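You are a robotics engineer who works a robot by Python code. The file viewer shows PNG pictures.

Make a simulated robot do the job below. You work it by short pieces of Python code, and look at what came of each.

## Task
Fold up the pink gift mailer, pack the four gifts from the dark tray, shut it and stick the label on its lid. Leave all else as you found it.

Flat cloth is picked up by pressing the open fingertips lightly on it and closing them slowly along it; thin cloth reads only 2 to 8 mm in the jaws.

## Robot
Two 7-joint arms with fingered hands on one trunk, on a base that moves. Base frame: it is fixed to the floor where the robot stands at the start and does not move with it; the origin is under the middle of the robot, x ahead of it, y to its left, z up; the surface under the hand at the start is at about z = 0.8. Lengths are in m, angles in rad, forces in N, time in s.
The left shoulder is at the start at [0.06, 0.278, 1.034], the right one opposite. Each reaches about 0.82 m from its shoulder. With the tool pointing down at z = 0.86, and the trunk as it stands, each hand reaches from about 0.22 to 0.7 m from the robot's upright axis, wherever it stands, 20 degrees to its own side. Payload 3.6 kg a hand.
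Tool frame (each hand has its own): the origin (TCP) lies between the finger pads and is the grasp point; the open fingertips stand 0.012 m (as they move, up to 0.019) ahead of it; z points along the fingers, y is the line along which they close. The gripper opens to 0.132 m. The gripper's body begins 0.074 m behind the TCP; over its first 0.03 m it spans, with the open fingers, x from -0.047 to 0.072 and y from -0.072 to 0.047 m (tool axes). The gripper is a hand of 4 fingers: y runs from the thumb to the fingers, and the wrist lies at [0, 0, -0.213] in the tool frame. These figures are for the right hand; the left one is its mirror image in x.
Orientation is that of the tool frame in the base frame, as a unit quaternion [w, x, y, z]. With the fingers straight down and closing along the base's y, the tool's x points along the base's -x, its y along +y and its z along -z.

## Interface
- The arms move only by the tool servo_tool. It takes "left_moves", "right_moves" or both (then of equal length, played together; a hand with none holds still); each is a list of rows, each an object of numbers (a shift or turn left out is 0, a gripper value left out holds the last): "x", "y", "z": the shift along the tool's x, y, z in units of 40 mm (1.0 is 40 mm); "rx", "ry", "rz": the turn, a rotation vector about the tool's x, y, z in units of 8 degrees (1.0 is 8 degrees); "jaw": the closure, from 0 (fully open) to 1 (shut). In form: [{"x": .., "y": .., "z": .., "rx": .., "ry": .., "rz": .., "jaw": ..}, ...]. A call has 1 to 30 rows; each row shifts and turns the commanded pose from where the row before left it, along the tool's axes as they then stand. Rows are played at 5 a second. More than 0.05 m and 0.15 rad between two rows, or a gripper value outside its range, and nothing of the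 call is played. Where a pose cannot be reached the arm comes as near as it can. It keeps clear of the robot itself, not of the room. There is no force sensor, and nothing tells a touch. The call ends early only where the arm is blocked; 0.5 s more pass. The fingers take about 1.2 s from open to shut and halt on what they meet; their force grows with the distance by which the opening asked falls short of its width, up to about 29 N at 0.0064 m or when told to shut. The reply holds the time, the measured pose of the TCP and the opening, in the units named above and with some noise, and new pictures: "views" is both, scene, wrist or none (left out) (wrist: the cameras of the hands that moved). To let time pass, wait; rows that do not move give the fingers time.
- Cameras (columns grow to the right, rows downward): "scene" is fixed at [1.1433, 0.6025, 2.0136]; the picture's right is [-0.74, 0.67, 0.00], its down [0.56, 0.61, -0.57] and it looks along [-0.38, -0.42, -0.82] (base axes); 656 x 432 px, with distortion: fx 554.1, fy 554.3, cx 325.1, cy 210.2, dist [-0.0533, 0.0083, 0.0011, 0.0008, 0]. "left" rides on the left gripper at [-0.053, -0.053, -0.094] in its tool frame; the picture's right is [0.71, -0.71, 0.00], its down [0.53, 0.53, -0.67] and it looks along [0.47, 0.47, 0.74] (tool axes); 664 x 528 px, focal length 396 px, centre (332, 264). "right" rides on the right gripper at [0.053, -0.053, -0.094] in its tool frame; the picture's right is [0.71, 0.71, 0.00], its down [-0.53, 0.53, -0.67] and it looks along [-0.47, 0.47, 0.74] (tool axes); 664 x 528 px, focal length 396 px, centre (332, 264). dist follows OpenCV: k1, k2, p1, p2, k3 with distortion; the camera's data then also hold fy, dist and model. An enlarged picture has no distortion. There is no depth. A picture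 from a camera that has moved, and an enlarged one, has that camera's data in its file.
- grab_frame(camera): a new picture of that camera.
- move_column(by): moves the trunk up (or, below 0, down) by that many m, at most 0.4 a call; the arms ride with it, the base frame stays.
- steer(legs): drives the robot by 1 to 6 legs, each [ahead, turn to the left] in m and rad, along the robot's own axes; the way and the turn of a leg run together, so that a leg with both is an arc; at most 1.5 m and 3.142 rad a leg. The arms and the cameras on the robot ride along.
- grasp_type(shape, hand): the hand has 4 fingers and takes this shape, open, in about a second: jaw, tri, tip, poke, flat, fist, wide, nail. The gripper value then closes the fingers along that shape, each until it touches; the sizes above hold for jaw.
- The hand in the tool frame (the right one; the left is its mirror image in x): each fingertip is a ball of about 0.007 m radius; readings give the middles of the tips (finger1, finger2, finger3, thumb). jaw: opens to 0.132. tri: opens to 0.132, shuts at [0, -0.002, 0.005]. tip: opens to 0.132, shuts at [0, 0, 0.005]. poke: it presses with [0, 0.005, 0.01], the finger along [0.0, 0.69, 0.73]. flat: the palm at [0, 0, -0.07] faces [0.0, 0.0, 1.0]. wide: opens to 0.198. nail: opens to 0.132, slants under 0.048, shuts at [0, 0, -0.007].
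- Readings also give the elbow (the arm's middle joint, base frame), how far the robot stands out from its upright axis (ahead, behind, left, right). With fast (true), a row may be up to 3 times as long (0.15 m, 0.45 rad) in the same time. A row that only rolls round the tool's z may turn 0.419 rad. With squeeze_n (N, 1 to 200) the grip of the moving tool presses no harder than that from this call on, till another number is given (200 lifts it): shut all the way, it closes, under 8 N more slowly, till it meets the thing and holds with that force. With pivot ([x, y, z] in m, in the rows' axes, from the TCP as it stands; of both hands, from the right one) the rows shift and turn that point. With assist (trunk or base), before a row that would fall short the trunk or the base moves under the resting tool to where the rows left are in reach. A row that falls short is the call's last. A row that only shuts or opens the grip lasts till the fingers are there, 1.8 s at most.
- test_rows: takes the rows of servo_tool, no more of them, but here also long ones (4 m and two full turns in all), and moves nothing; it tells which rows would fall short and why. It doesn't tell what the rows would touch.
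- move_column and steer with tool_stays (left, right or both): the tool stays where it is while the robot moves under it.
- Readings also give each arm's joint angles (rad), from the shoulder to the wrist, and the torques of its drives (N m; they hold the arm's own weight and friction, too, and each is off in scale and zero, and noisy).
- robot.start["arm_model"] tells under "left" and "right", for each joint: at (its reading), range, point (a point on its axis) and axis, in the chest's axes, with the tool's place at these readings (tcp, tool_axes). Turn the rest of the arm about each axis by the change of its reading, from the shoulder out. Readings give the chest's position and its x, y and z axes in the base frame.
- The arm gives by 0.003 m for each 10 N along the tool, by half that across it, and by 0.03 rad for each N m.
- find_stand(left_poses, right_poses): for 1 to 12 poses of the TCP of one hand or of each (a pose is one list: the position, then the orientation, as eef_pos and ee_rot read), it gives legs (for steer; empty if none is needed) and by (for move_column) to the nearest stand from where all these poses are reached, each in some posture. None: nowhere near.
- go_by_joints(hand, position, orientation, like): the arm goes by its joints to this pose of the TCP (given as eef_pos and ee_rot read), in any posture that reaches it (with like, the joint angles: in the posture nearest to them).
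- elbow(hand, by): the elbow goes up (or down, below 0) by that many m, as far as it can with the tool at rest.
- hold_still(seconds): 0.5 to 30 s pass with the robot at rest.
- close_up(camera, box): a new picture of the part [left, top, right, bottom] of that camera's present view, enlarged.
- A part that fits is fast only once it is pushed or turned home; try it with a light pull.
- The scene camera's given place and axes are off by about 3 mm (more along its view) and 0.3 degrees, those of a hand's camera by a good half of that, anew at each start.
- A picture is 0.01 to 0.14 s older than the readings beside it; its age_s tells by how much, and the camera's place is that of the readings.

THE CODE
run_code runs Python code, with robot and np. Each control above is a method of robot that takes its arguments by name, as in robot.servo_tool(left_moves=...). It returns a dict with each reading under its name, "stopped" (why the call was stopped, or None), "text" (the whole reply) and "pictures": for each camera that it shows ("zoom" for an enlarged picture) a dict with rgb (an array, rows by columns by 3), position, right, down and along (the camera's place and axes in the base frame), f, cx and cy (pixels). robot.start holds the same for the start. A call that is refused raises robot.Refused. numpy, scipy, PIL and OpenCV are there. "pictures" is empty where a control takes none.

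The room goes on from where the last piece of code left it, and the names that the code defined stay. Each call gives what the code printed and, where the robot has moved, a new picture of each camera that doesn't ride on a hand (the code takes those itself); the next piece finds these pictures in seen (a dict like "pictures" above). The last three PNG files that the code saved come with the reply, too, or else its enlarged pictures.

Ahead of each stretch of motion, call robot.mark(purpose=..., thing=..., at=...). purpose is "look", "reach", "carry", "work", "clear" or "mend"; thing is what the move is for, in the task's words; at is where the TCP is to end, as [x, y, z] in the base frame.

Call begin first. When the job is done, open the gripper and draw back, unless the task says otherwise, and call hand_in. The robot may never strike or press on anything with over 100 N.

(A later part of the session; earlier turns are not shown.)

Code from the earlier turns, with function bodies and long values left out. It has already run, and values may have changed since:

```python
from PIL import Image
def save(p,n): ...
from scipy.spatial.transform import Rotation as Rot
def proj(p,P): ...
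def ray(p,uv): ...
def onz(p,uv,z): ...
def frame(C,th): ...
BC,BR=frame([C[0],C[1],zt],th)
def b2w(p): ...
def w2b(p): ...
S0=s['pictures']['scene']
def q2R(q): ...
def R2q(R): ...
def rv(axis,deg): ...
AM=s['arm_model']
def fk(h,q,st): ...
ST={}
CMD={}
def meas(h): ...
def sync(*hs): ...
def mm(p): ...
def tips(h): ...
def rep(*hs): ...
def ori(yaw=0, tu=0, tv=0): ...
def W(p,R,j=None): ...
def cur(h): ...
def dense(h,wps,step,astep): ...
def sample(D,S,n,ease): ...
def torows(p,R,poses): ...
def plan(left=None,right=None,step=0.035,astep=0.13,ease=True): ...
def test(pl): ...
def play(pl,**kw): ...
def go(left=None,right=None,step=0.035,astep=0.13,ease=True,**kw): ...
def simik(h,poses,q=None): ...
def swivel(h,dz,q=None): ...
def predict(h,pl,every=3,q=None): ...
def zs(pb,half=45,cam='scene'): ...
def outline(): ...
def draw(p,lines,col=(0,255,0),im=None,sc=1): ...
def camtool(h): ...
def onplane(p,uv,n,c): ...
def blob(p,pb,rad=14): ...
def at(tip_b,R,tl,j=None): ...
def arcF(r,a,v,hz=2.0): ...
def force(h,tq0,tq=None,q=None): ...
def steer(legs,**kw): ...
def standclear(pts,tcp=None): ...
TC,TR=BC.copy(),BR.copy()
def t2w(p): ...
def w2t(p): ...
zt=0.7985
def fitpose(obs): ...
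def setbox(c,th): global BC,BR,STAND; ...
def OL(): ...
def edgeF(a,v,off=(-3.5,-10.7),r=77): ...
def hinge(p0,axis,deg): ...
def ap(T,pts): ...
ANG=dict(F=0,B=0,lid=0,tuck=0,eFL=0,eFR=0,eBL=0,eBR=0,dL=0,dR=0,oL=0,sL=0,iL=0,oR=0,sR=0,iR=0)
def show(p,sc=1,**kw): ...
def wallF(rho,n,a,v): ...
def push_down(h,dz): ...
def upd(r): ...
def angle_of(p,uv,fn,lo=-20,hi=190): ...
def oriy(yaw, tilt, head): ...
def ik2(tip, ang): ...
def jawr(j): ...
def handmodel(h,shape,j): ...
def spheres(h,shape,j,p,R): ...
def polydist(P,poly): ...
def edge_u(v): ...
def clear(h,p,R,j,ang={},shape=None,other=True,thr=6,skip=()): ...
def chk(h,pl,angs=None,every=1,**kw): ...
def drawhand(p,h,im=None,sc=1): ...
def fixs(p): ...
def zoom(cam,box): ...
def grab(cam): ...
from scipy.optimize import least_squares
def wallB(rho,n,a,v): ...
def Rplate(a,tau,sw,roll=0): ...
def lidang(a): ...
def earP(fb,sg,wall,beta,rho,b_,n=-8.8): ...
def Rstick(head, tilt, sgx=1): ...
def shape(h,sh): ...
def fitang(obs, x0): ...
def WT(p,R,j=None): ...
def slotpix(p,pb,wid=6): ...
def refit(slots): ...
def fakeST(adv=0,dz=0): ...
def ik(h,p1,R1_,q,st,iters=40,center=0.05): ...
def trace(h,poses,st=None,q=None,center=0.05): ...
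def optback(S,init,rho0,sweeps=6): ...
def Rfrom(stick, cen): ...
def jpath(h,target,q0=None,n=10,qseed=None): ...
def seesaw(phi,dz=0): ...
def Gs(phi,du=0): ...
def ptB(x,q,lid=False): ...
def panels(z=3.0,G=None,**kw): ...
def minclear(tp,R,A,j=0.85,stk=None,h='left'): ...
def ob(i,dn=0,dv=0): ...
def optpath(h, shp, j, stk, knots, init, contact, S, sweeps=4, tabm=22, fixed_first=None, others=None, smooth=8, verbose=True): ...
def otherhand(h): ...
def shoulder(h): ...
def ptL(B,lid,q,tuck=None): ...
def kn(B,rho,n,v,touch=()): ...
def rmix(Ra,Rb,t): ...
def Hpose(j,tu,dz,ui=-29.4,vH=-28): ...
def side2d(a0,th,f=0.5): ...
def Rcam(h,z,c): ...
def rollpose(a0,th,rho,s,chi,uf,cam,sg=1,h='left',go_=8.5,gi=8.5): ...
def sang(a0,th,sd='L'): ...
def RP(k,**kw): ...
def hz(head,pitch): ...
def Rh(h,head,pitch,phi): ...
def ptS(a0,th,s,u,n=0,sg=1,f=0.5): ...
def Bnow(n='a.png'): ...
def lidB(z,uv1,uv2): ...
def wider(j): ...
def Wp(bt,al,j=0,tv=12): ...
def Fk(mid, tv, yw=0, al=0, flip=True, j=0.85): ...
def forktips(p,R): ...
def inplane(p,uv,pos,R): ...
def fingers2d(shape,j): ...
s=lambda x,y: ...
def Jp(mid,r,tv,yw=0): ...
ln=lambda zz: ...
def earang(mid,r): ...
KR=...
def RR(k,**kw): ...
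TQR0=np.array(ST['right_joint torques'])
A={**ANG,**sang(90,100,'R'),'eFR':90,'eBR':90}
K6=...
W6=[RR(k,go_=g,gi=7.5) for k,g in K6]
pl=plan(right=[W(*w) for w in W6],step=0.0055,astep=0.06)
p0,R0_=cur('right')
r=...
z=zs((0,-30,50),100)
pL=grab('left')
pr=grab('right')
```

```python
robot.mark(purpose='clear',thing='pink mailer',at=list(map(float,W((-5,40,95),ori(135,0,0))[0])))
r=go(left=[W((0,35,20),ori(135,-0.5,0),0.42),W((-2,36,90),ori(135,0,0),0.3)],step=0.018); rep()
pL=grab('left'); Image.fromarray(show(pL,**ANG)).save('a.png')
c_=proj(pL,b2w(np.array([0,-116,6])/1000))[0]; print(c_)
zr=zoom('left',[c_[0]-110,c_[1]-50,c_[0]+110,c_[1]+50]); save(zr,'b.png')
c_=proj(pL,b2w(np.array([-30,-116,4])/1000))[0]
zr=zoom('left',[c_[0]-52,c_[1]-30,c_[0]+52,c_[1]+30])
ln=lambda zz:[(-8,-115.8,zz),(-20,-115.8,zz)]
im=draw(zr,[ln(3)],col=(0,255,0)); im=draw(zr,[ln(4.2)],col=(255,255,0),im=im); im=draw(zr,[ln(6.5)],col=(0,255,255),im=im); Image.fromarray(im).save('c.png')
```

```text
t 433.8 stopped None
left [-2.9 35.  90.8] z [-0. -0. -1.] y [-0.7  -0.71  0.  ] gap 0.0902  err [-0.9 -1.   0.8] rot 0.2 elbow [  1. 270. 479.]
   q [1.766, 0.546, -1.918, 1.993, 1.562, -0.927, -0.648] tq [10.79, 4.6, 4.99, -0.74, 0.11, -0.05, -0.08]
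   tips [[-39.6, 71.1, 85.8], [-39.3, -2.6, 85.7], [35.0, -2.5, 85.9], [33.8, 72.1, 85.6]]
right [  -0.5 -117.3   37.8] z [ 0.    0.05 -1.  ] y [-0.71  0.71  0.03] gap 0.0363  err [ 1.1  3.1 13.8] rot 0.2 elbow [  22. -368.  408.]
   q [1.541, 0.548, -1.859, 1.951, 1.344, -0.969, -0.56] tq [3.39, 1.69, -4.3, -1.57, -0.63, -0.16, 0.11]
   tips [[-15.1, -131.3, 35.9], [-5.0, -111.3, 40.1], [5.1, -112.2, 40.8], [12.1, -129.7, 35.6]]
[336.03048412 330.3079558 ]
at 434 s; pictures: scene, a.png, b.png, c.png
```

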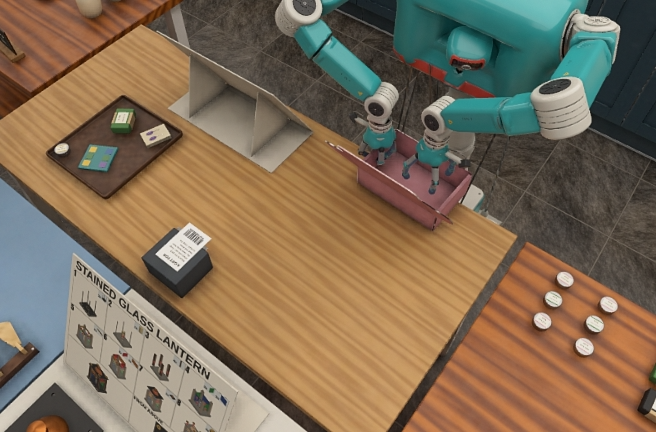

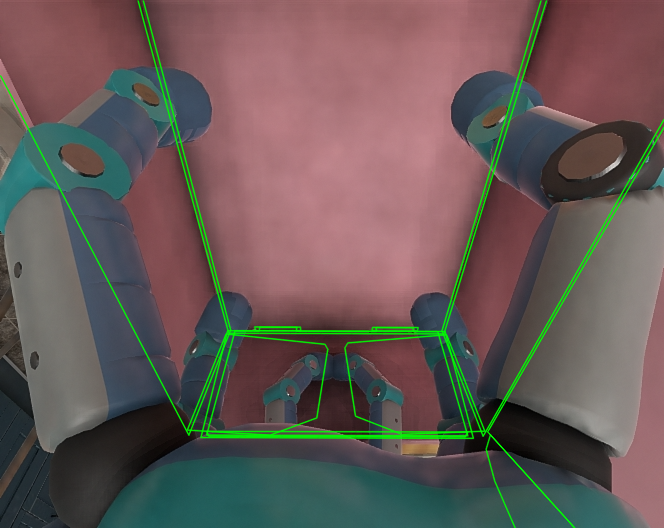

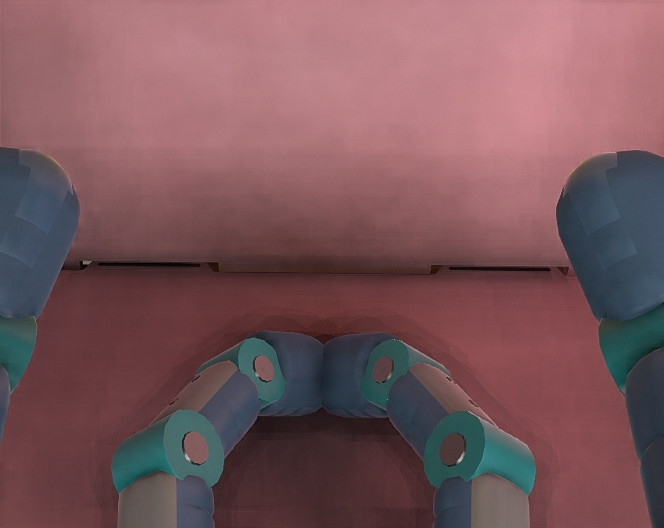

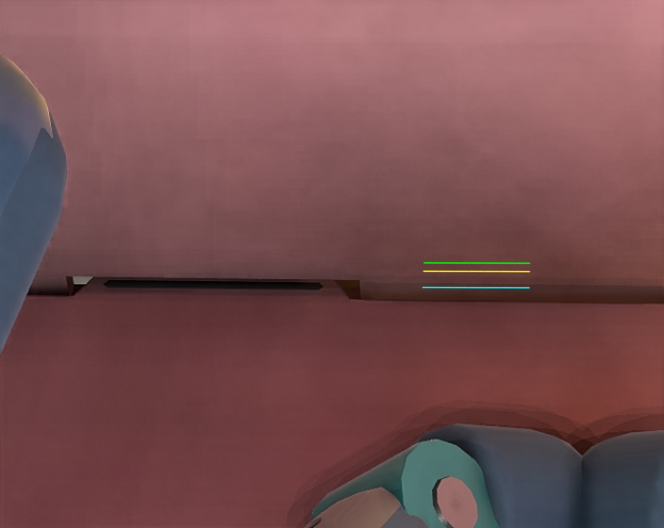

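```python
pm,Rm=meas('right'); th0=np.arctan2(BR[1,0],BR[0,0]); thT=np.arctan2(TR[1,0],TR[0,0])
cN=t2w((-103,-90,0)); dR=rv([0,0,1],np.degrees(thT-th0))
tgt=np.r_[cN[:2],zt]+dR@(pm-BC); tgt[2]=pm[2]-0.0005
RcR=CMD['right'][1]; hold0=(pm+[0,0,-0.0005],RcR,1.0)
robot.mark(purpose='carry',thing='pink mailer',at=list(map(float,tgt)))
r=go(left=[W((-8,50,122),ori(135,0,0),0.6)],right=[hold0],step=0.012)
setbox(cN[:2],thT)
pl=plan(left=[W((-5,120,120),ori(135,0,0),1.0)],right=[(tgt,dR@RcR,1.0)],step=0.014); test(pl)
r=play(pl); rep()
z=zs((0,0,40),110); save(z,'a.png')
Image.fromarray(show(z,sc=1.5,**ANG)).save('b.png')
pL=grab('left'); Image.fromarray(show(pL,**ANG)).save('c.png')
```

```text
left 11 rows: every row is in reach
right 11 rows: every row is in reach
t 438.7 stopped None
left [ -5.2 118.9 122. ] z [-0.  0. -1.] y [-0.71 -0.71  0.  ] gap 0.0  err [-0.2 -1.1  2. ] rot 0.3 elbow [-78. 359. 481.]
   q [1.761, 0.604, -1.85, 1.754, 1.756, -1.026, -0.967] tq [12.4, 5.34, 5.86, -1.0, 0.09, -0.05, 0.0]
   tips [[-9.1, 123.0, 116.8], [-8.9, 115.3, 116.1], [-1.2, 115.8, 116.6], [-1.6, 122.5, 117.6]]
right [  -0.6 -118.2   38.2] z [-0.    0.05 -1.  ] y [-0.71  0.7   0.04] gap 0.0346  err [-0.1 -0.9  0.9] rot 0.4 elbow [ -84. -353.  418.]
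   q [1.517, 0.733, -1.871, 1.77, 1.527, -0.925, -1.021] tq [9.68, 4.36, 4.57, -0.16, -0.25, -0.27, 0.06]
   tips [[-13.8, -131.9, 35.6], [-5.2, -112.2, 40.5], [4.3, -113.6, 39.9], [12.2, -130.9, 36.9]]
at 439 s; pictures: scene, a.png, b.png, c.png
```

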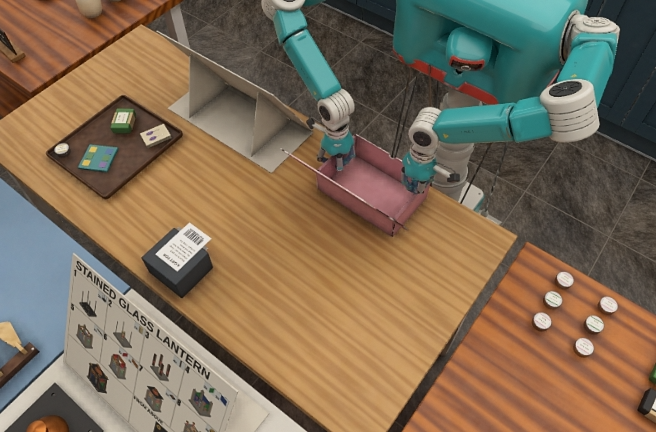

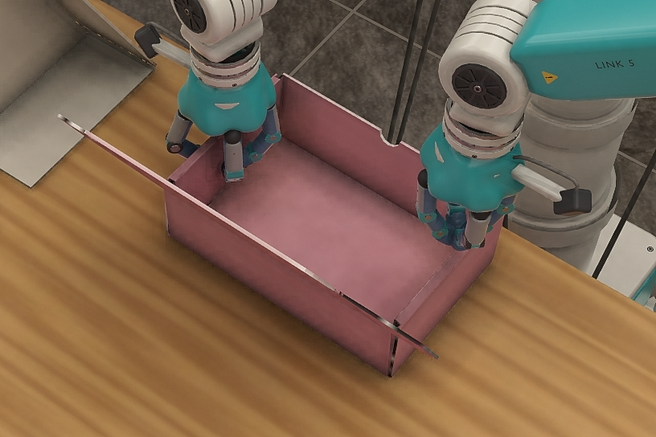

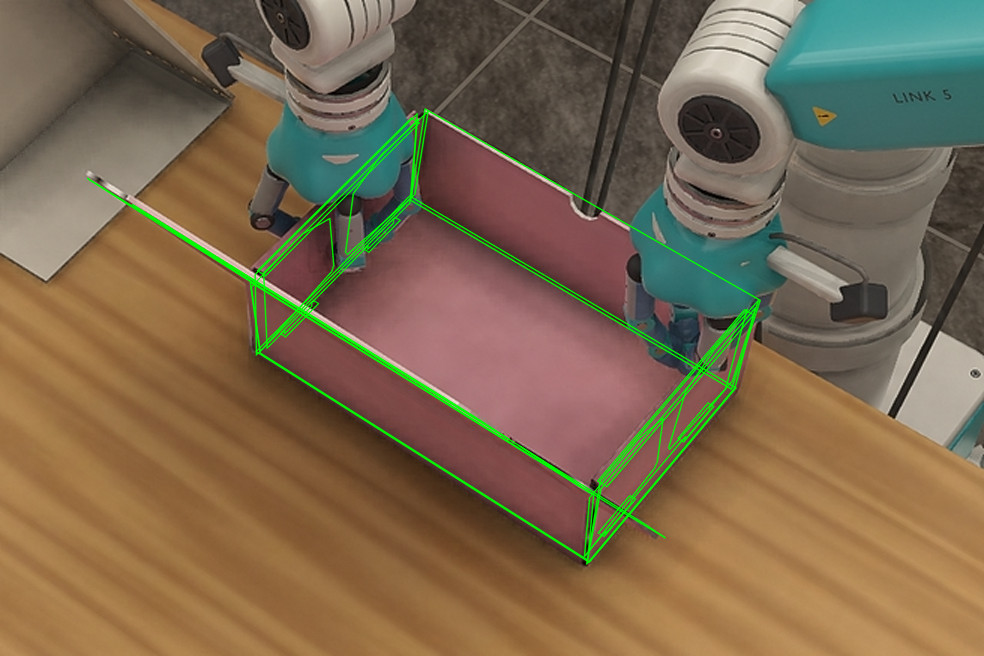

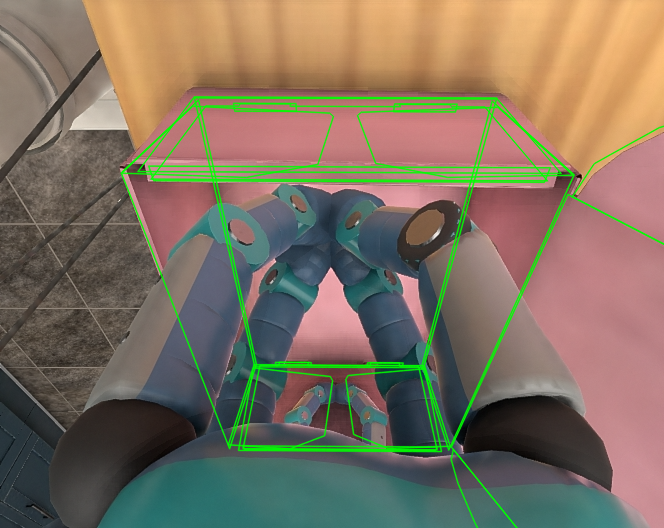

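```python
p0,R0_=cur('right'); print(p0)
robot.mark(purpose='work',thing='tops of the side walls of the pink mailer',at=list(map(float,W((0,-121,94),ori(45,0,0))[0])))
r=play({'right':[W(p0+[0,-1,0],R0_,0.8),W(p0+[0,-2,1],R0_,0.66)]})
r=go(right=[W((0,-120,70),ori(45,0,1),0.64),W((0,-121,104),ori(45,0,0),0.7),W((-1,-121.5,108),ori(45,0,0),1.0)],left=[W((-2,122,108),ori(135,0,0),1.0)],step=0.016,squeeze_n=29); rep()
TQL0=np.array(ST['left_joint torques']); TQR0=np.array(ST['right_joint torques'])
z=zs((0,0,40),110); Image.fromarray(show(z,sc=1.5,**ANG)).save('a.png')
pL=grab('left'); Image.fromarray(show(pL,**ANG)).save('b.png')
pr=grab('right'); Image.fromarray(show(pr,**ANG)).save('c.png')
```

```text
[  -0.5 -117.3   37.3]
t 442.6 stopped None
left [ -3.3 122.3 110.4] z [-0.01  0.   -1.  ] y [-0.71 -0.71  0.  ] gap 0.0  err [-1.3  0.3  2.4] rot 0.4 elbow [-74. 360. 474.]
   q [1.73, 0.59, -1.862, 1.731, 1.733, -1.009, -0.972] tq [12.52, 4.27, 5.78, -1.4, 0.13, -0.08, -0.03]
   tips [[-7.2, 126.4, 105.2], [-7.0, 118.7, 104.5], [0.6, 119.1, 105.0], [0.3, 125.8, 106.0]]
right [   0.9 -121.3  106.8] z [-0. -0. -1.] y [-0.71  0.71  0.  ] gap 0.0  err [ 1.9  0.2 -1.2] rot 0.2 elbow [ -88. -356.  463.]
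   q [1.637, 0.799, -1.822, 1.85, 1.627, -1.049, -1.026] tq [11.01, 4.72, 6.73, -0.05, -0.06, -0.01, 0.02]
   tips [[-3.3, -125.7, 101.7], [-3.7, -117.5, 100.5], [3.6, -116.7, 101.0], [5.4, -125.3, 100.6]]
at 443 s; pictures: scene, a.png, b.png, c.png
```

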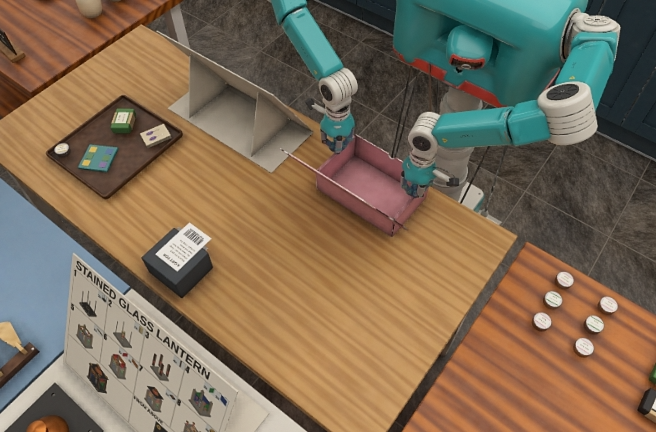

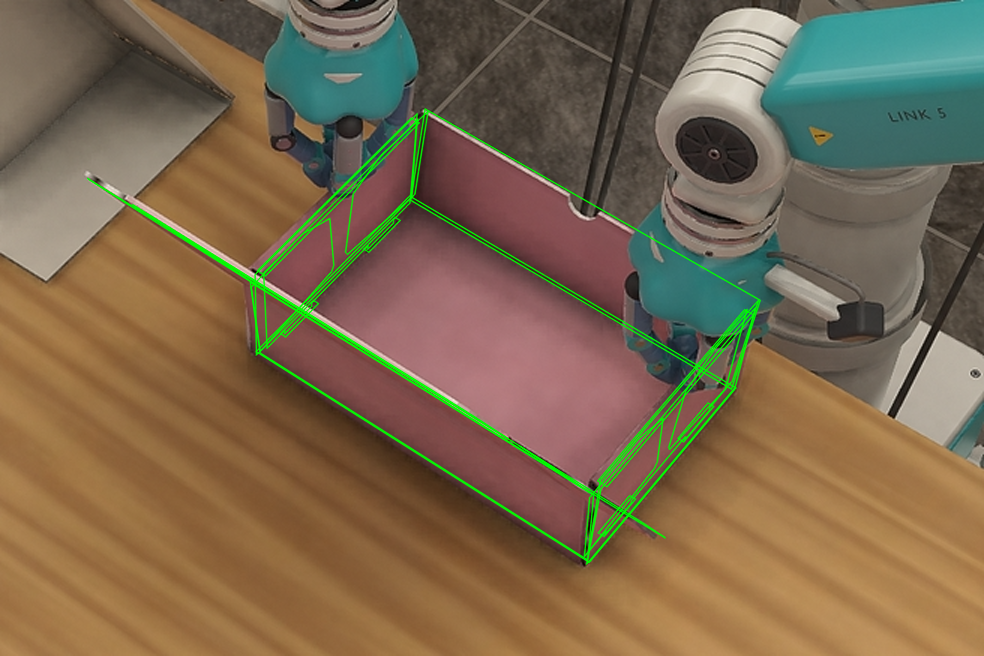

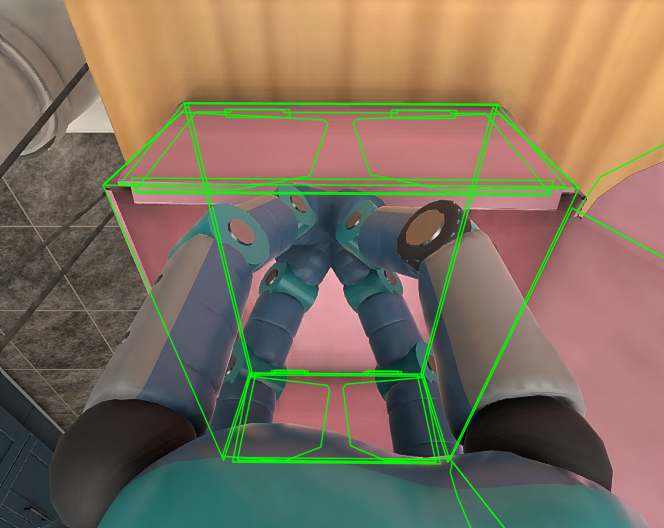

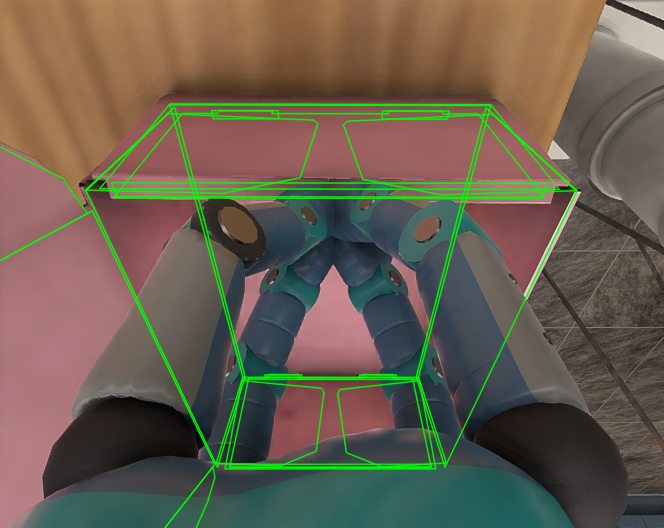

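```python
for cam,sg in (('left',1),('right',-1)):
    p=grab(cam); c_=proj(p,b2w(np.array([-66,120*sg,82])/1000))[0]
    zr=zoom(cam,[c_[0]-60,c_[1]-40,c_[0]+60,c_[1]+40])
    im=draw(zr,[[(-60,sg*v,82),(-50,sg*v,82)] for v in (115.8,120.4,125)]); Image.fromarray(im).save(cam+'.png')
```

```text
at 443 s; pictures: left.png, right.png
```

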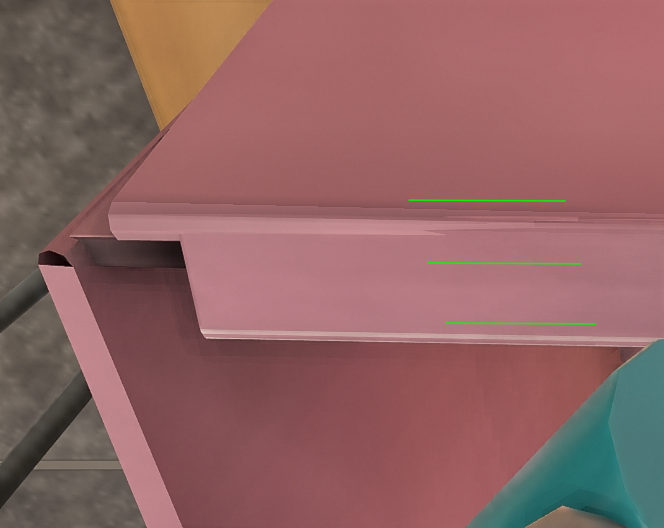

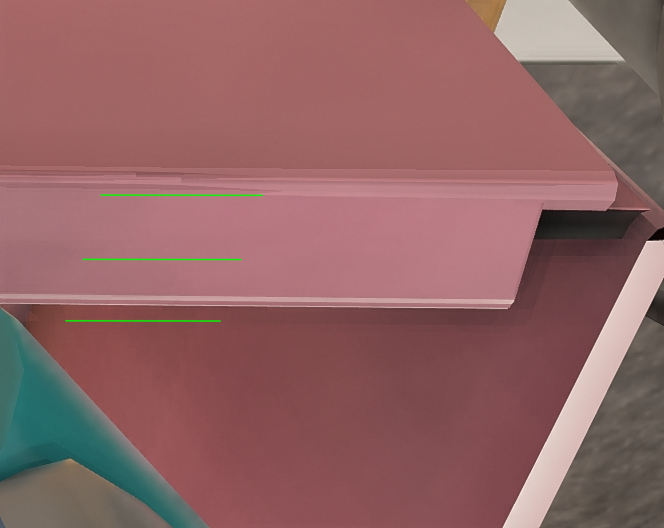

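```python
r=go(left=[W((-2,119.8,97),ori(135,0,0),1.0),W((-4,119.8,81),ori(135,-1,0),1.0)],right=[W((-2,-123,100),ori(45,0,0),1.0),W((-4,-123,84),ori(45,-1,0),1.0)],step=0.004); rep()
print(force('left',TQL0),force('right',TQR0)); print([l for l in r['text'].split('\n') if not l.startswith(('left','right','chest','trunk','robot','stands','time'))])
for cam,sg in (('left',1),('right',-1)):
    p=grab(cam); c_=proj(p,b2w(np.array([-66,120*sg,82])/1000))[0]
    zr=zoom(cam,[max(0,c_[0]-60),c_[1]-40,min(664,c_[0]+60),c_[1]+40])
    im=draw(zr,[[(-60,sg*v,82),(-50,sg*v,82)] for v in (115.8,120.4,125)]); Image.fromarray(im).save(cam+'.png')
z=zs((-42,-116,8),10); save(z,'a.png')
```

```text
t 444.6 stopped None
left [ -1.3 117.6  95.8] z [-0.01 -0.01 -1.  ] y [-0.7  -0.71  0.01] gap 0.0  err [ 2.7 -2.2 14.8] rot 0.9 elbow [-72. 356. 462.]
   q [1.691, 0.567, -1.866, 1.7, 1.707, -0.99, -0.974] tq [2.88, -1.28, -2.71, 1.7, 0.42, 0.35, 0.02]
   tips [[-5.2, 121.6, 90.6], [-5.2, 114.0, 91.1], [2.7, 114.3, 90.4], [2.3, 121.1, 91.3]]
right [  -1.8 -122.2   95. ] z [-0.  0. -1.] y [-0.71  0.71  0.  ] gap 0.0  err [ 2.2  0.8 11. ] rot 1.0 elbow [ -86. -357.  453.]
   q [1.606, 0.787, -1.826, 1.831, 1.602, -1.033, -1.03] tq [3.59, 1.31, -1.44, 0.84, 0.31, 0.09, -0.02]
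   tips [[-4.9, -126.2, 90.1], [-5.3, -118.8, 90.0], [1.7, -120.0, 90.3], [1.2, -125.8, 89.5]]
[ -2.2  -1.8 -28.7] [ -1.2  -0.1 -23.2]
[]
at 445 s; pictures: scene, left.png, right.png, a.png
```

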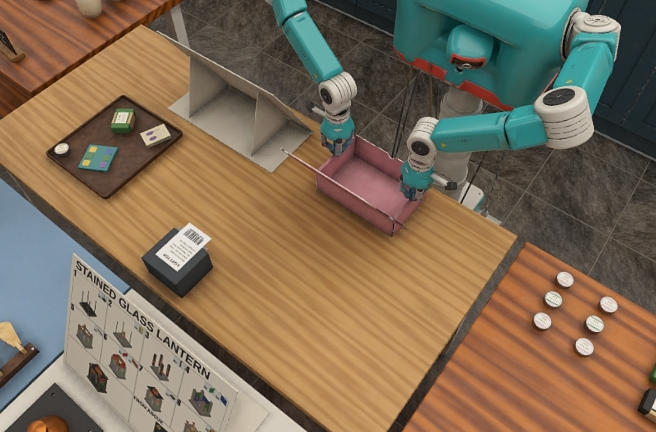

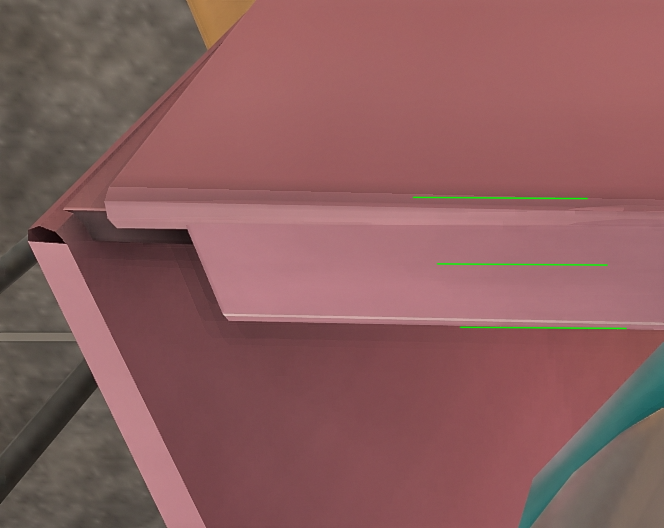

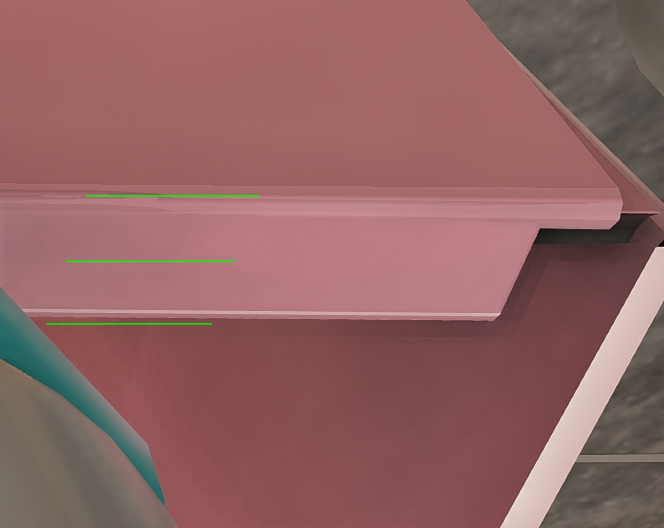

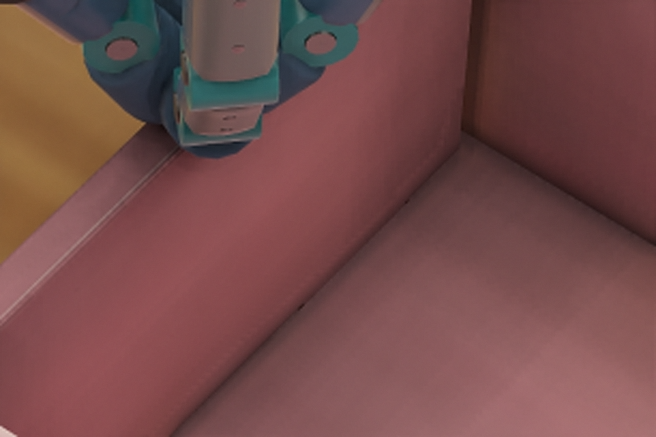

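```python
upd(robot.hold_still(seconds=2))
robot.mark(purpose='clear',thing='pink mailer',at=list(map(float,W((-15,-121,150),ori(45,0,0))[0])))
r=go(left=[W((-3,120,98),ori(135,0,0),1.0),W((-15,121,150),ori(135,0,0),0.3)],right=[W((-3,-122,101),ori(45,0,0),1.0),W((-15,-121,150),ori(45,0,0),0.3)],step=0.016,squeeze_n=200); rep()
for cam,sg in (('left',-1),('right',1)):
    p=grab(cam); c_=proj(p,b2w(np.array([0,116*sg,4])/1000))[0]
    zr=zoom(cam,[c_[0]-75,c_[1]-28,c_[0]+75,c_[1]+28]); save(zr,cam+'.png')
z=zs((-42,-116,8),10); save(z,'a.png')
```

```text
t 448.7 stopped None
left [-16.9 121.  151.8] z [-0. -0. -1.] y [-0.7  -0.71  0.  ] gap 0.087  err [-1.9  0.   1.8] rot 0.3 elbow [-86. 368. 505.]
   q [1.798, 0.649, -1.817, 1.826, 1.773, -1.056, -0.935] tq [11.59, 5.02, 5.91, -1.7, 0.09, -0.06, -0.09]
   tips [[-51.5, 155.4, 146.9], [-51.8, 86.0, 146.7], [19.2, 86.1, 146.9], [19.4, 156.6, 144.8]]
right [ -12.7 -120.   150.4] z [-0.   -0.01 -1.  ] y [-0.71  0.71 -0.  ] gap 0.0875  err [2.3 1.  0.4] rot 0.4 elbow [ -98. -368.  491.]
   q [1.696, 0.857, -1.766, 1.937, 1.679, -1.121, -1.0] tq [10.22, 3.93, 7.02, -0.37, -0.05, -0.07, 0.03]
   tips [[-47.0, -154.2, 144.5], [-47.7, -85.2, 143.9], [22.1, -85.2, 144.1], [22.7, -154.8, 144.4]]
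at 449 s; pictures: scene, left.png, right.png, a.png
```

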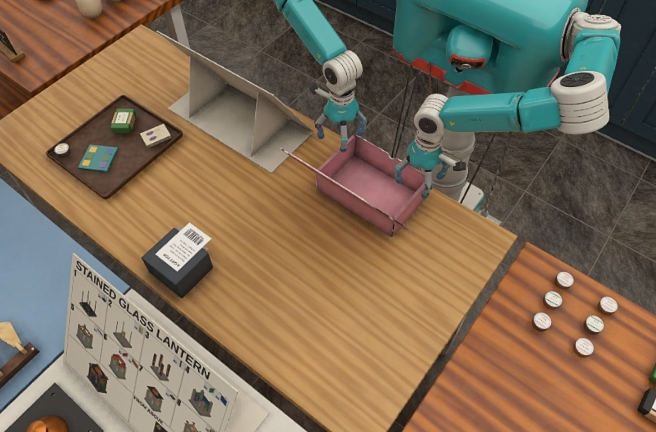

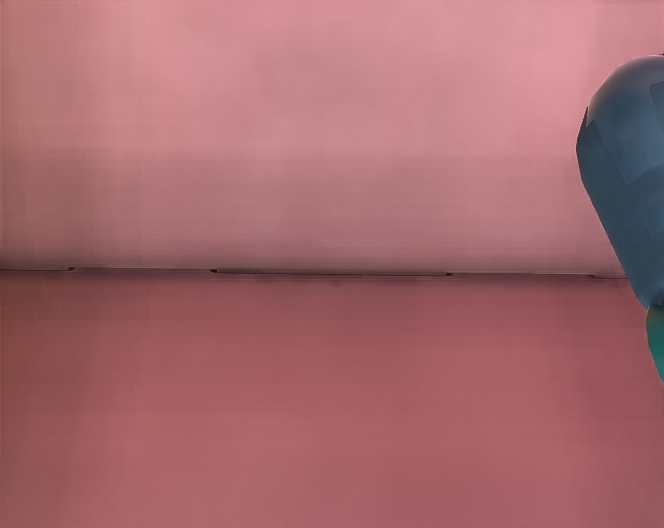

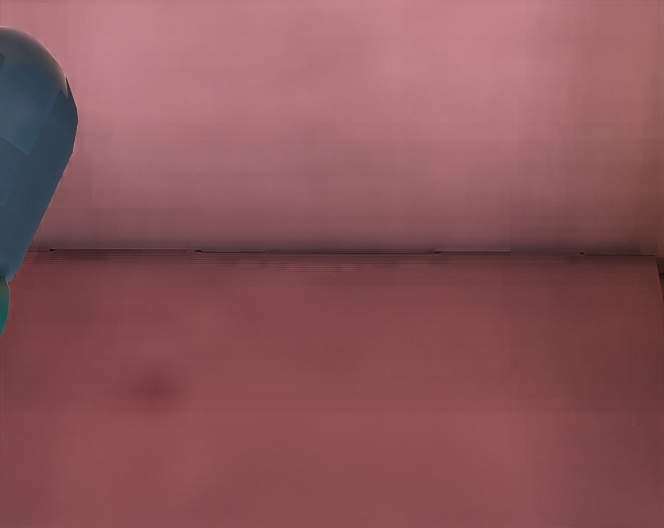

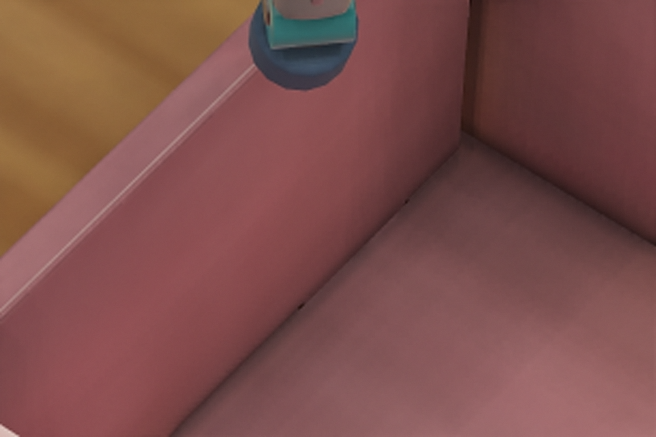

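```python
def zsT(pT,half): return zs(mm(t2w(pT)),half)
zt_=zoom('scene',[38,88,194,200]); save(zt_,'a.png'); ZTRAY=zt_
zd=zoom('scene',[125,210,245,300]); save(zd,'b.png'); ZDISP=zd
zc=zoom('scene',[390,60,570,240]); save(zc,'c.png'); ZCOL=zc
print(w2t([*ST['robot x, y, heading'][:2],zt]),ST['robot x, y, heading'],ST['stands out'],ST['trunk travel left (down, up)'],w2t(ST['chest position']))
print(w2t(S0['position']))
```

```text
[-524.3  -61.7   -1. ] [0.0312, -0.0129, 0.174] [0.464, 0.258, 0.4, 0.473] [-0.476, 0.2] [-520.6  -57.8  399.6]
[ 674.1  361.6 1214.1]
at 449 s; pictures: a.png, b.png, c.png
```

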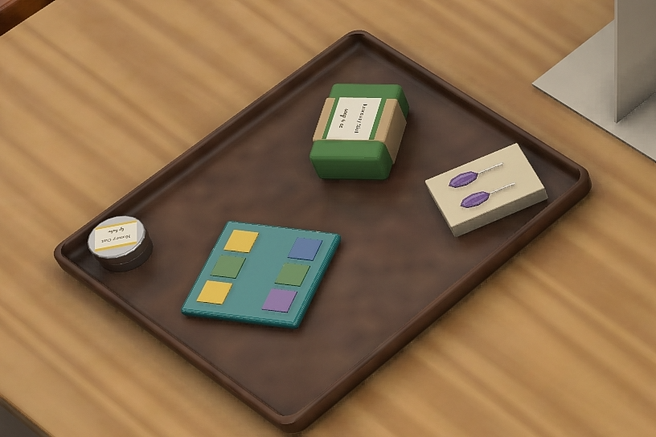

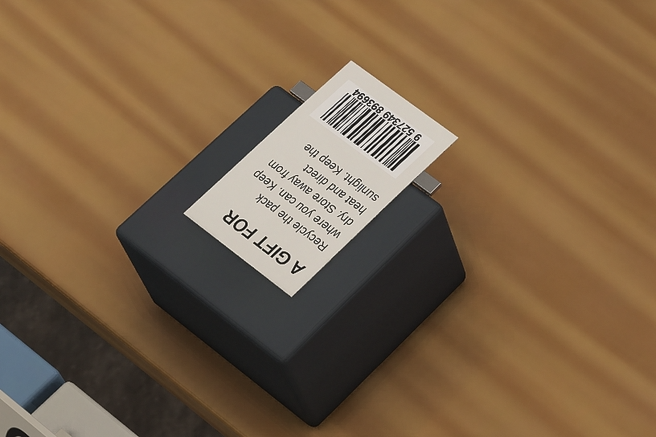

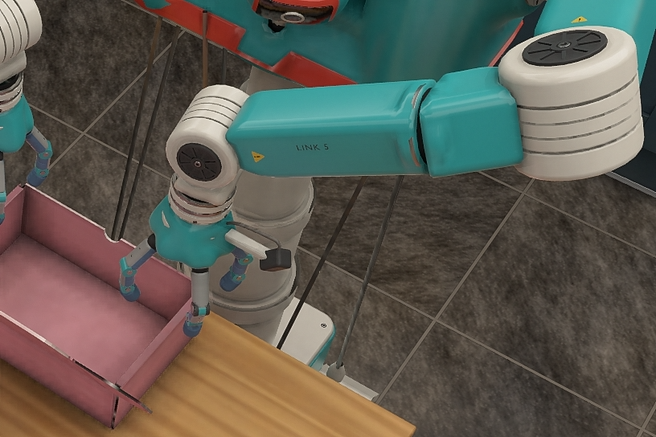

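```python
def oT(p,uv,z): return w2t(onz(p,uv,zt+z/1000))+[0,0,1]
def height(p,top,bot,z0):
    b=onz(p,bot,zt+z0/1000); hs=np.arange(0,150,0.25); e=[np.linalg.norm(proj(p,b+[0,0,h/1000])[0]-top) for h in hs]; i=int(np.argmin(e)); return hs[i],round(e[i],1)
def rect(p,uvs,z):
    P=np.array([oT(p,uv,z)[:2] for uv in uvs]); d=np.roll(P,-1,0)-P; L=np.linalg.norm(d,axis=1); return P.mean(0).round(1),L.round(1),np.degrees(np.arctan2(d[:,1],d[:,0])).round(1)
p=ZTRAY
print('earring h',height(p,(452,224),(456,236),4),height(p,(545,186),(548,198),4),rect(p,[(425,180),(516,143),(545,186),(452,224)],4+14))
print('soap h',height(p,(382,146),(390,178),4),rect(p,[(331,84),(405,85),(384,146),(310,144)],4+32))
print('pad h',height(p,(298,321),(299,327),4),rect(p,[(229,221),(341,233),(298,321),(182,309)],4+7))
print('tin h',height(p,(121,254),(125,271),4),oT(p,(116,235),4+20),np.linalg.norm(oT(p,(88,239),24)-oT(p,(144,231),24)))
print('tray',[oT(p,uv,15) for uv in ((358,31),(591,180),(288,424),(55,252))],height(p,(288,420),(290,433),0))
p=ZDISP
print('disp h',height(p,(283,365),(315,427),0),height(p,(445,208),(466,275),0),height(p,(117,234),(155,303),0))
save(grab('left'),'b.png'); save(grab('right'),'c.png'); PLc=grab('left'); PRc=grab('right')
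```

```text
earring h (np.float64(13.25), np.float64(0.7)) (np.float64(13.0), np.float64(1.0)) (array([ 122.5, -703.4]), array([73.3, 53. , 73.8, 52.4]), array([ 159.5,   71.6,  -21. , -108.9]))
soap h (np.float64(33.0), np.float64(5.2)) (array([ 143.1, -816.8]), array([57.3, 64. , 56.3, 63. ]), array([ 127. ,   35.1,  -54. , -144. ]))
pad h (np.float64(6.0), np.float64(1.9)) (array([ 279. , -773.3]), array([87.4, 85. , 87.7, 85.8]), array([ 120.3,   29.1,  -59.2, -151.1]))
tin h (np.float64(16.25), np.float64(5.4)) [ 328.4 -873.6   24. ] 40.06706877224741
tray [array([  72.9, -909.2,   15. ]), array([  69.3, -644.8,   15. ]), array([ 359.1, -644. ,   15. ]), array([ 363.9, -904.7,   15. ])] (np.float64(12.75), np.float64(4.6))
disp h (np.float64(68.5), np.float64(1.4)) (np.float64(68.0), np.float64(2.1)) (np.float64(71.25), np.float64(0.3))
at 449 s; pictures: b.png, c.png
```

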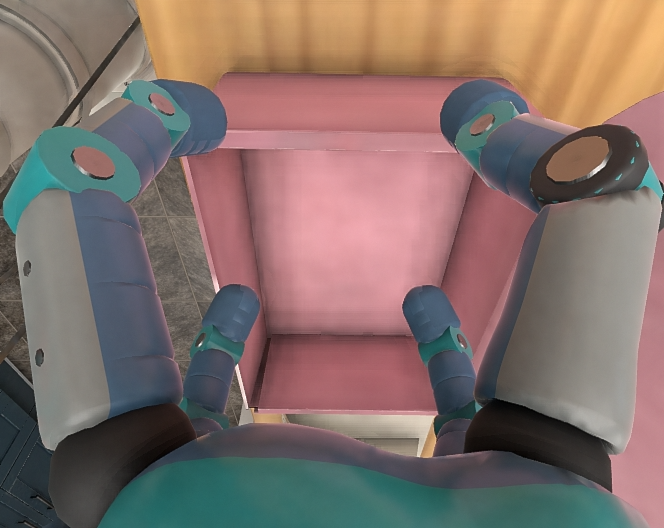

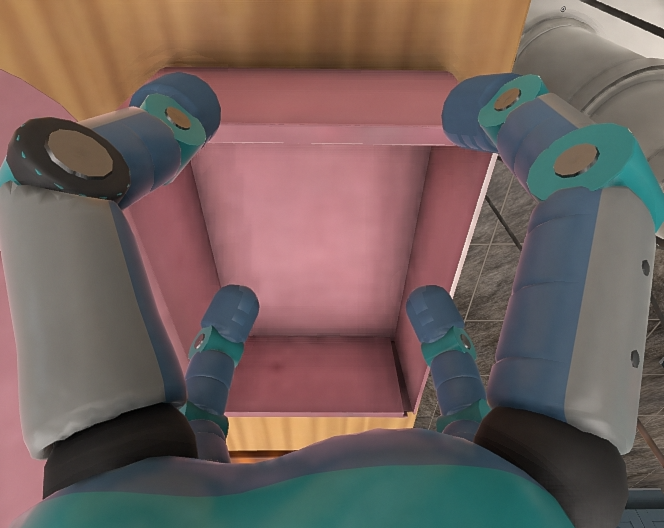

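```python
x0,y0,h0=ST['robot x, y, heading']; RB=rv([0,0,1],np.degrees(h0)); O=np.array([x0,y0,0])
def planeR(p,a,b,mir=False):
    c=(p['position']-O)@RB; n=np.cross(ray(p,a),ray(p,b))@RB
    if mir: c=c*[1,-1,1]; n=n*[1,-1,1]
    return n,n@c
Ls=[((362,177),(280,345)),((401,176),(335,372))]; Rs=[((158,18),(112,238)),((180,30),(118,238)),((205,12),(205,80))]
for a in Ls:
    for b in Rs:
        n1,d1=planeR(ZCOL,*a); n2,d2=planeR(ZCOL,*b,mir=True)
        print([ (np.linalg.solve(np.array([n1,n2,[0,0,1]]),[d1,d2,zz])*1000).round().tolist() for zz in (0.25,0.8,1.0)])
# column silhouette
for uv in ((305,230),(295,275)):
    d=ray(ZCOL,uv)@RB; c=(ZCOL['position']-O)@RB; t=-(c[:2]@d[:2])/(d[:2]@d[:2]); q=c+t*d; print('column',(q*1000).round())
print('chest bottom corners');
for uv in ((245,30),(275,62),(430,80)): print([(((onz(ZCOL,uv,zz)-O)@RB)*1000).round().tolist() for zz in (0.95,1.0,1.05)])
print('shoulder rel',((fk('right',ST['right_joint angles'],ST)[2][1]-O)@RB*1000).round(), [np.linalg.norm(np.diff(fk('right',ST['right_joint angles'],ST)[2][[1,3,5]],axis=0),axis=1).round(3)])
```

```text
[[195.0, 121.0, 250.0], [99.0, 144.0, 800.0], [65.0, 152.0, 1000.0]]
[[223.0, 125.0, 250.0], [60.0, 137.0, 800.0], [1.0, 141.0, 1000.0]]
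[[-109.0, 70.0, 250.0], [-30.0, 122.0, 800.0], [-1.0, 141.0, 1000.0]]
[[21.0, 201.0, 250.0], [26.0, 177.0, 800.0], [29.0, 169.0, 1000.0]]
[[23.0, 201.0, 250.0], [-17.0, 167.0, 800.0], [-32.0, 154.0, 1000.0]]
[[-224.0, 141.0, 250.0], [-78.0, 152.0, 800.0], [-25.0, 156.0, 1000.0]]
column [-20.  74. 627.]
column [-22.  81. 532.]
chest bottom corners
[[37.0, -54.0, 950.0], [92.0, -32.0, 1000.0], [147.0, -10.0, 1050.0]]
[[63.0, 1.0, 950.0], [117.0, 20.0, 1000.0], [170.0, 40.0, 1050.0]]
[[-19.0, 156.0, 950.0], [39.0, 168.0, 1000.0], [96.0, 180.0, 1050.0]]
shoulder rel [  42. -272. 1222.] [array([0.313, 0.289])]
at 449 s; pictures: none, as the robot has not moved
```

```python
def stAt(u,v,hd,dz=0):
    st=dict(ST); x0,y0,h0=ST['robot x, y, heading']; p=t2w((u,v,0)); h1=thT+np.radians(hd); Rz=rv([0,0,1],np.degrees(h1-h0))
    st['chest position']=list(Rz@(np.array(ST['chest position'])-[x0,y0,0])+[p[0],p[1],dz]); st['chest axes']=[list(Rz@np.array(a)) for a in ST['chest axes']]; st['robot x, y, heading']=[p[0],p[1],h1]; return st
def T2b(p): return mm(t2w(np.array(p,float)+[0,0,-1]))
print(T2b((-103,-90,0)),thT)
st=stAt(-430,-682,90); q=np.array(ST['right_joint angles']); p,R,pts,_=fk('right',q,st); print('hand',w2t(p),'shoulder',w2t(pts[1]),'elbow',w2t(pts[3]),(TR.T@R).round(2))
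def run(q,seq,st,n=6):
    p,R,_,_=fk('right',q,st)
    for name,pT,yaw in seq:
        p1,R1_=t2w(pT),TR@ori(yaw,0,0); worst=1e9
        for t in np.linspace(0,1,n+1)[1:]:
            q,e,pts=ik('right',p+(p1-p)*t,rmix(R,R1_,t),q,st); worst=min(worst,standclear(pts))
        p,R=p1,R1_; print(name,yaw,q.round(2),'err %.0f'%e,'elbow',w2t(pts[3]).round(),'stand %.0f'%worst)
    return q
seq=[('via',(-60,-250,200),120),('via',(150,-420,160),90),('overpad',(279,-773,120),30),('pad',(279,-773,14),30),('up',(250,-700,120),40),('via',(130,-380,140),70),('via',(-40,-250,140),90),('overbox',(-103,-133,125),90),('box',(-103,-133,14),90),('overbox',(-103,-133,125),90),('via',(130,-380,140),70),('tin',(328,-874,120),15),('tin',(328,-874,20),0),('soap',(143,-817,25),35),('ear',(122,-703,16),70)]
run(q,seq,st);
```

```text
[0. 0. 0.] 0.16585005835086078
hand [-278.4 -275.9  151.2] shoulder [-157.9 -639.7  422. ] elbow [ -31.7 -360.5  487.7] [[ 0.7  -0.71  0.  ]
 [-0.71 -0.7  -0.  ]
 [ 0.   -0.   -1.  ]]
via 120 [ 1.51  1.42 -1.58  1.88  1.74 -1.3  -1.37] err 0 elbow [ 103. -478.  485.] stand 169
via 90 [ 1.11  2.07 -1.61  1.98  1.79 -1.03 -1.5 ] err 0 elbow [ 139. -671.  517.] stand 147
overpad 30 [ 1.12  2.5  -2.43  1.6   2.4  -0.68 -1.85] err 0 elbow [  81. -801.  542.] stand 183
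pad 30 [ 1.74  2.57 -2.57  1.45  1.87 -0.76 -1.6 ] err 124 elbow [  96. -821.  447.] stand 169
up 40 [ 0.94  2.44 -2.21  1.82  2.29 -0.59 -1.73] err 0 elbow [  88. -771.  562.] stand 173
via 70 [ 0.75  1.92 -1.22  1.92  1.76 -1.03 -1.04] err 0 elbow [ 146. -630.  497.] stand 171
via 90 [ 1.05  1.37 -1.17  1.83  1.54 -1.37 -0.88] err 0 elbow [ 117. -486.  412.] stand 114
overbox 90 [ 1.28  0.96 -1.33  1.28  1.58 -1.38 -1.  ] err 0 elbow [  26. -386.  393.] stand 120
box 90 [ 1.13  0.81 -1.38  1.09  1.5  -1.2  -1.06] err 0 elbow [   1. -381.  333.] stand 56
overbox 90 [ 1.29  0.96 -1.36  1.28  1.59 -1.36 -1.  ] err 0 elbow [  26. -386.  396.] stand 68
via 70 [ 0.91  1.92 -1.38  1.93  1.76 -1.03 -1.04] err 0 elbow [ 146. -630.  497.] stand 127
tin 15 [ 1.55  2.57 -2.57  1.09  2.28 -1.   -1.86] err 54 elbow [  87. -827.  476.] stand 179
tin 0 [ 1.92  2.57 -2.57  1.    1.95 -0.98 -1.51] err 172 elbow [ 105. -809.  420.] stand 158
soap 35 [ 1.13  2.49 -2.57  2.01  2.21 -0.12 -1.84] err 149 elbow [  81. -804.  539.] stand 170
ear 70 [-0.12  2.03 -1.6   2.2   2.36  0.22 -2.07] err 0 elbow [ 141. -659.  514.] stand 156
at 449 s; pictures: none, as the robot has not moved
```

```python
def ik2l(h,p1,R1_,q0,st,elz=None,margin=0.06):
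    lim=np.array(AM[h]['range']); q0=np.clip(np.array(q0,float),lim[:,0]+margin+1e-3,lim[:,1]-margin-1e-3)
    def f(q):
        p,R,pts,ax=fk(h,q,st); r=[*(p-p1)*1000,*Rot.from_matrix(R1_@R.T).as_rotvec()*300]
        r+=list((q-q0)*0.05) if elz is None else [(pts[3][2]-elz)*20]+list((q-q0)*0.02)
        return r
    q=least_squares(f,q0,bounds=(lim[:,0]+margin,lim[:,1]-margin),max_nfev=60).x
    p,R,pts,ax=fk(h,q,st); return q,np.linalg.norm(p1-p)*1000+np.degrees(np.linalg.norm(Rot.from_matrix(R1_@R.T).as_rotvec())),pts
TG=[('pad',(279,-773,14),30),('tin',(328,-874,20),0),('soap',(143,-817,25),35),('ear',(122,-703,16),70),('boxnear',(-103,-133,14),90),('boxfar',(-103,-45,25),90)]
for hd,u,v in ((90,-430,-682),(75,-430,-615),(62,-425,-560),(62,-425,-470)):
    st=stAt(u,v,hd); print('heading',hd,'shoulder',w2t(fk('right',q,st)[2][1]))
    for name,pT,yaw in TG:
        o=[]
        for elz in (0.36,0.42,0.48):
            qq,e,pts=ik2l('right',t2w(pT),TR@ori(yaw,0,0),[1.3,1.5,-1.6,1.3,1.6,-1.2,-1.2],st,zt+elz); o.append('%s e%.0f z%.0f st%.0f'%(qq[[0,1,2,3,6]].round(1),e,w2t(pts[3])[2],standclear(pts)))
        print('  ',name,' | '.join(o))
```

```text
heading 90 shoulder [-157.9 -639.7  422. ]
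   pad [ 0.9  2.1 -2.5  1.7 -2. ] e48 z518 st178 | [ 0.9  2.1 -2.5  1.7 -2. ] e48 z518 st178 | [ 0.9  2.1 -2.5  1.7 -2. ] e48 z518 st178
   tin [ 0.8  2.2 -2.5  1.6 -1.5] e107 z532 st179 | [ 0.8  2.2 -2.5  1.6 -1.5] e107 z532 st179 | [ 0.8  2.2 -2.5  1.6 -1.5] e107 z532 st179
   soap [-0.9  1.9 -1.2  2.  -0.9] e0 z489 st170 | [-0.5  1.9 -1.6  2.  -0.9] e0 z489 st166 | [-0.3  1.9 -1.8  2.  -0.9] e0 z489 st165
   ear [ 0.2  2.  -1.9  2.2  0.9] e0 z516 st156 | [ 0.4  2.  -2.1  2.2  0.8] e0 z516 st156 | [ 0.3  2.  -2.   2.2  0.9] e0 z516 st156
   boxnear [ 1.2  0.8 -1.6  1.1 -1.1] e0 z359 st78 | [ 1.5  0.7 -2.1  1.1 -1.2] e0 z405 st121 | [ 1.6  0.6 -2.5  1.1 -1.4] e0 z431 st151
   boxfar [ 1.3  0.4 -1.5  0.2 -1.6] e16 z325 st111 | [ 1.3  0.4 -1.5  0.2 -1.6] e16 z325 st111 | [ 1.3  0.4 -1.5  0.2 -1.6] e16 z325 st111
heading 75 shoulder [-156.2 -644.5  422. ]
   pad [ 1.   2.  -2.5  1.5 -2.1] e12 z488 st173 | [ 1.   2.  -2.5  1.5 -2.1] e12 z488 st173 | [ 1.   2.  -2.5  1.5 -2.1] e12 z488 st173
   tin [ 1.   2.  -2.5  1.4 -1.6] e64 z499 st175 | [ 1.   2.  -2.5  1.4 -1.6] e64 z499 st175 | [ 1.   2.  -2.5  1.4 -1.6] e64 z499 st175
   soap [-1.1  2.1 -0.8  2.  -0.8] e0 z506 st179 | [-1.1  2.1 -0.8  2.  -0.8] e0 z506 st179 | [-0.4  2.  -1.4  2.  -0.8] e0 z514 st175
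   ear [ 1.2  2.1 -2.5  2.2 -1. ] e0 z506 st154 | [ 1.2  2.1 -2.5  2.2 -1. ] e0 z506 st154 | [ 1.   2.1 -2.4  2.2 -1. ] e0 z509 st154
   boxnear [ 1.4  0.6 -1.7  1.1 -1.1] e0 z359 st77 | [ 1.6  0.5 -2.2  1.  -1.2] e0 z408 st124 | [ 1.7  0.4 -2.4  1.  -1.3] e0 z424 st144
   boxfar [ 1.3  0.1 -1.5  0.2 -1.6] e20 z326 st109 | [ 1.3  0.1 -1.6  0.2 -1.6] e20 z326 st109 | [ 1.4  0.1 -1.6  0.2 -1.6] e20 z326 st109
heading 62 shoulder [-164.8 -650.4  422. ]
   pad [-0.8  1.5  0.   1.4 -1.5] e0 z400 st140 | [-0.6  1.8 -0.5  1.4 -1.7] e0 z447 st160 | [ 1.2  1.8 -2.5  1.4 -2. ] e0 z469 st171
   tin [-0.5  1.6 -0.4  0.9 -1.6] e0 z394 st133 | [-0.   1.7 -1.3  0.9 -1.8] e0 z414 st142 | [-0.   1.7 -1.3  0.9 -1.8] e0 z414 st142
   soap [ 1.2  2.2 -2.5  1.9 -1.5] e0 z510 st172 | [ 1.2  2.2 -2.5  1.9 -1.5] e0 z510 st172 | [ 1.2  2.2 -2.5  1.9 -1.5] e0 z510 st172
   ear [ 1.4  2.  -2.5  2.1 -1.3] e0 z491 st151 | [ 1.4  2.  -2.5  2.1 -1.3] e0 z491 st151 | [ 1.4  2.  -2.5  2.1 -1.3] e0 z491 st151
   boxnear [ 1.4  0.3 -1.8  1.  -1.1] e0 z359 st74 | [ 1.7  0.2 -2.3  1.  -1.3] e0 z414 st133 | [ 1.7  0.1 -2.5  1.  -1.4] e0 z421 st145
   boxfar [ 1.4 -0.1 -1.5  0.2 -1.6] e25 z327 st110 | [ 1.4 -0.1 -1.5  0.2 -1.6] e25 z327 st110 | [ 1.4 -0.1 -1.5  0.2 -1.6] e25 z327 st111
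heading 62 shoulder [-164.8 -560.4  422. ]
   pad [-0.9  1.7 -0.3  1.2 -2. ] e0 z438 st159 | [-0.9  1.7 -0.3  1.2 -2. ] e0 z440 st160 | [-0.4  1.8 -1.   1.3 -2.3] e0 z452 st161
   tin [-0.2  1.4 -1.   0.4 -2. ] e0 z339 st100 | [-0.2  1.5 -1.   0.4 -2. ] e0 z340 st100 | [-0.2  1.5 -1.   0.4 -2. ] e0 z340 st101
   soap [-1.1  2.  -0.8  1.8 -0.5] e0 z499 st174 | [-1.1  2.  -0.8  1.8 -0.5] e0 z500 st174 | [-0.5  2.  -1.3  1.8 -0.4] e0 z504 st173
   ear [ 1.2  2.1 -2.5  2.  -1.7] e0 z507 st147 | [ 1.2  2.1 -2.5  2.  -1.7] e0 z507 st147 | [ 1.   2.1 -2.3  2.  -1.6] e0 z511 st148
   boxnear [ 1.3  0.6 -1.7  1.5 -0.8] e0 z359 st107 | [ 1.6  0.5 -2.   1.5 -0.8] e0 z419 st148 | [ 1.8  0.4 -2.3  1.5 -0.9] e0 z458 st174
   boxfar [ 1.4  0.4 -1.7  1.  -1.1] e0 z359 st104 | [ 1.6  0.3 -2.1  1.  -1.2] e0 z409 st153 | [ 1.7  0.2 -2.4  1.  -1.4] e0 z429 st176
at 449 s; pictures: none, as the robot has not moved
```

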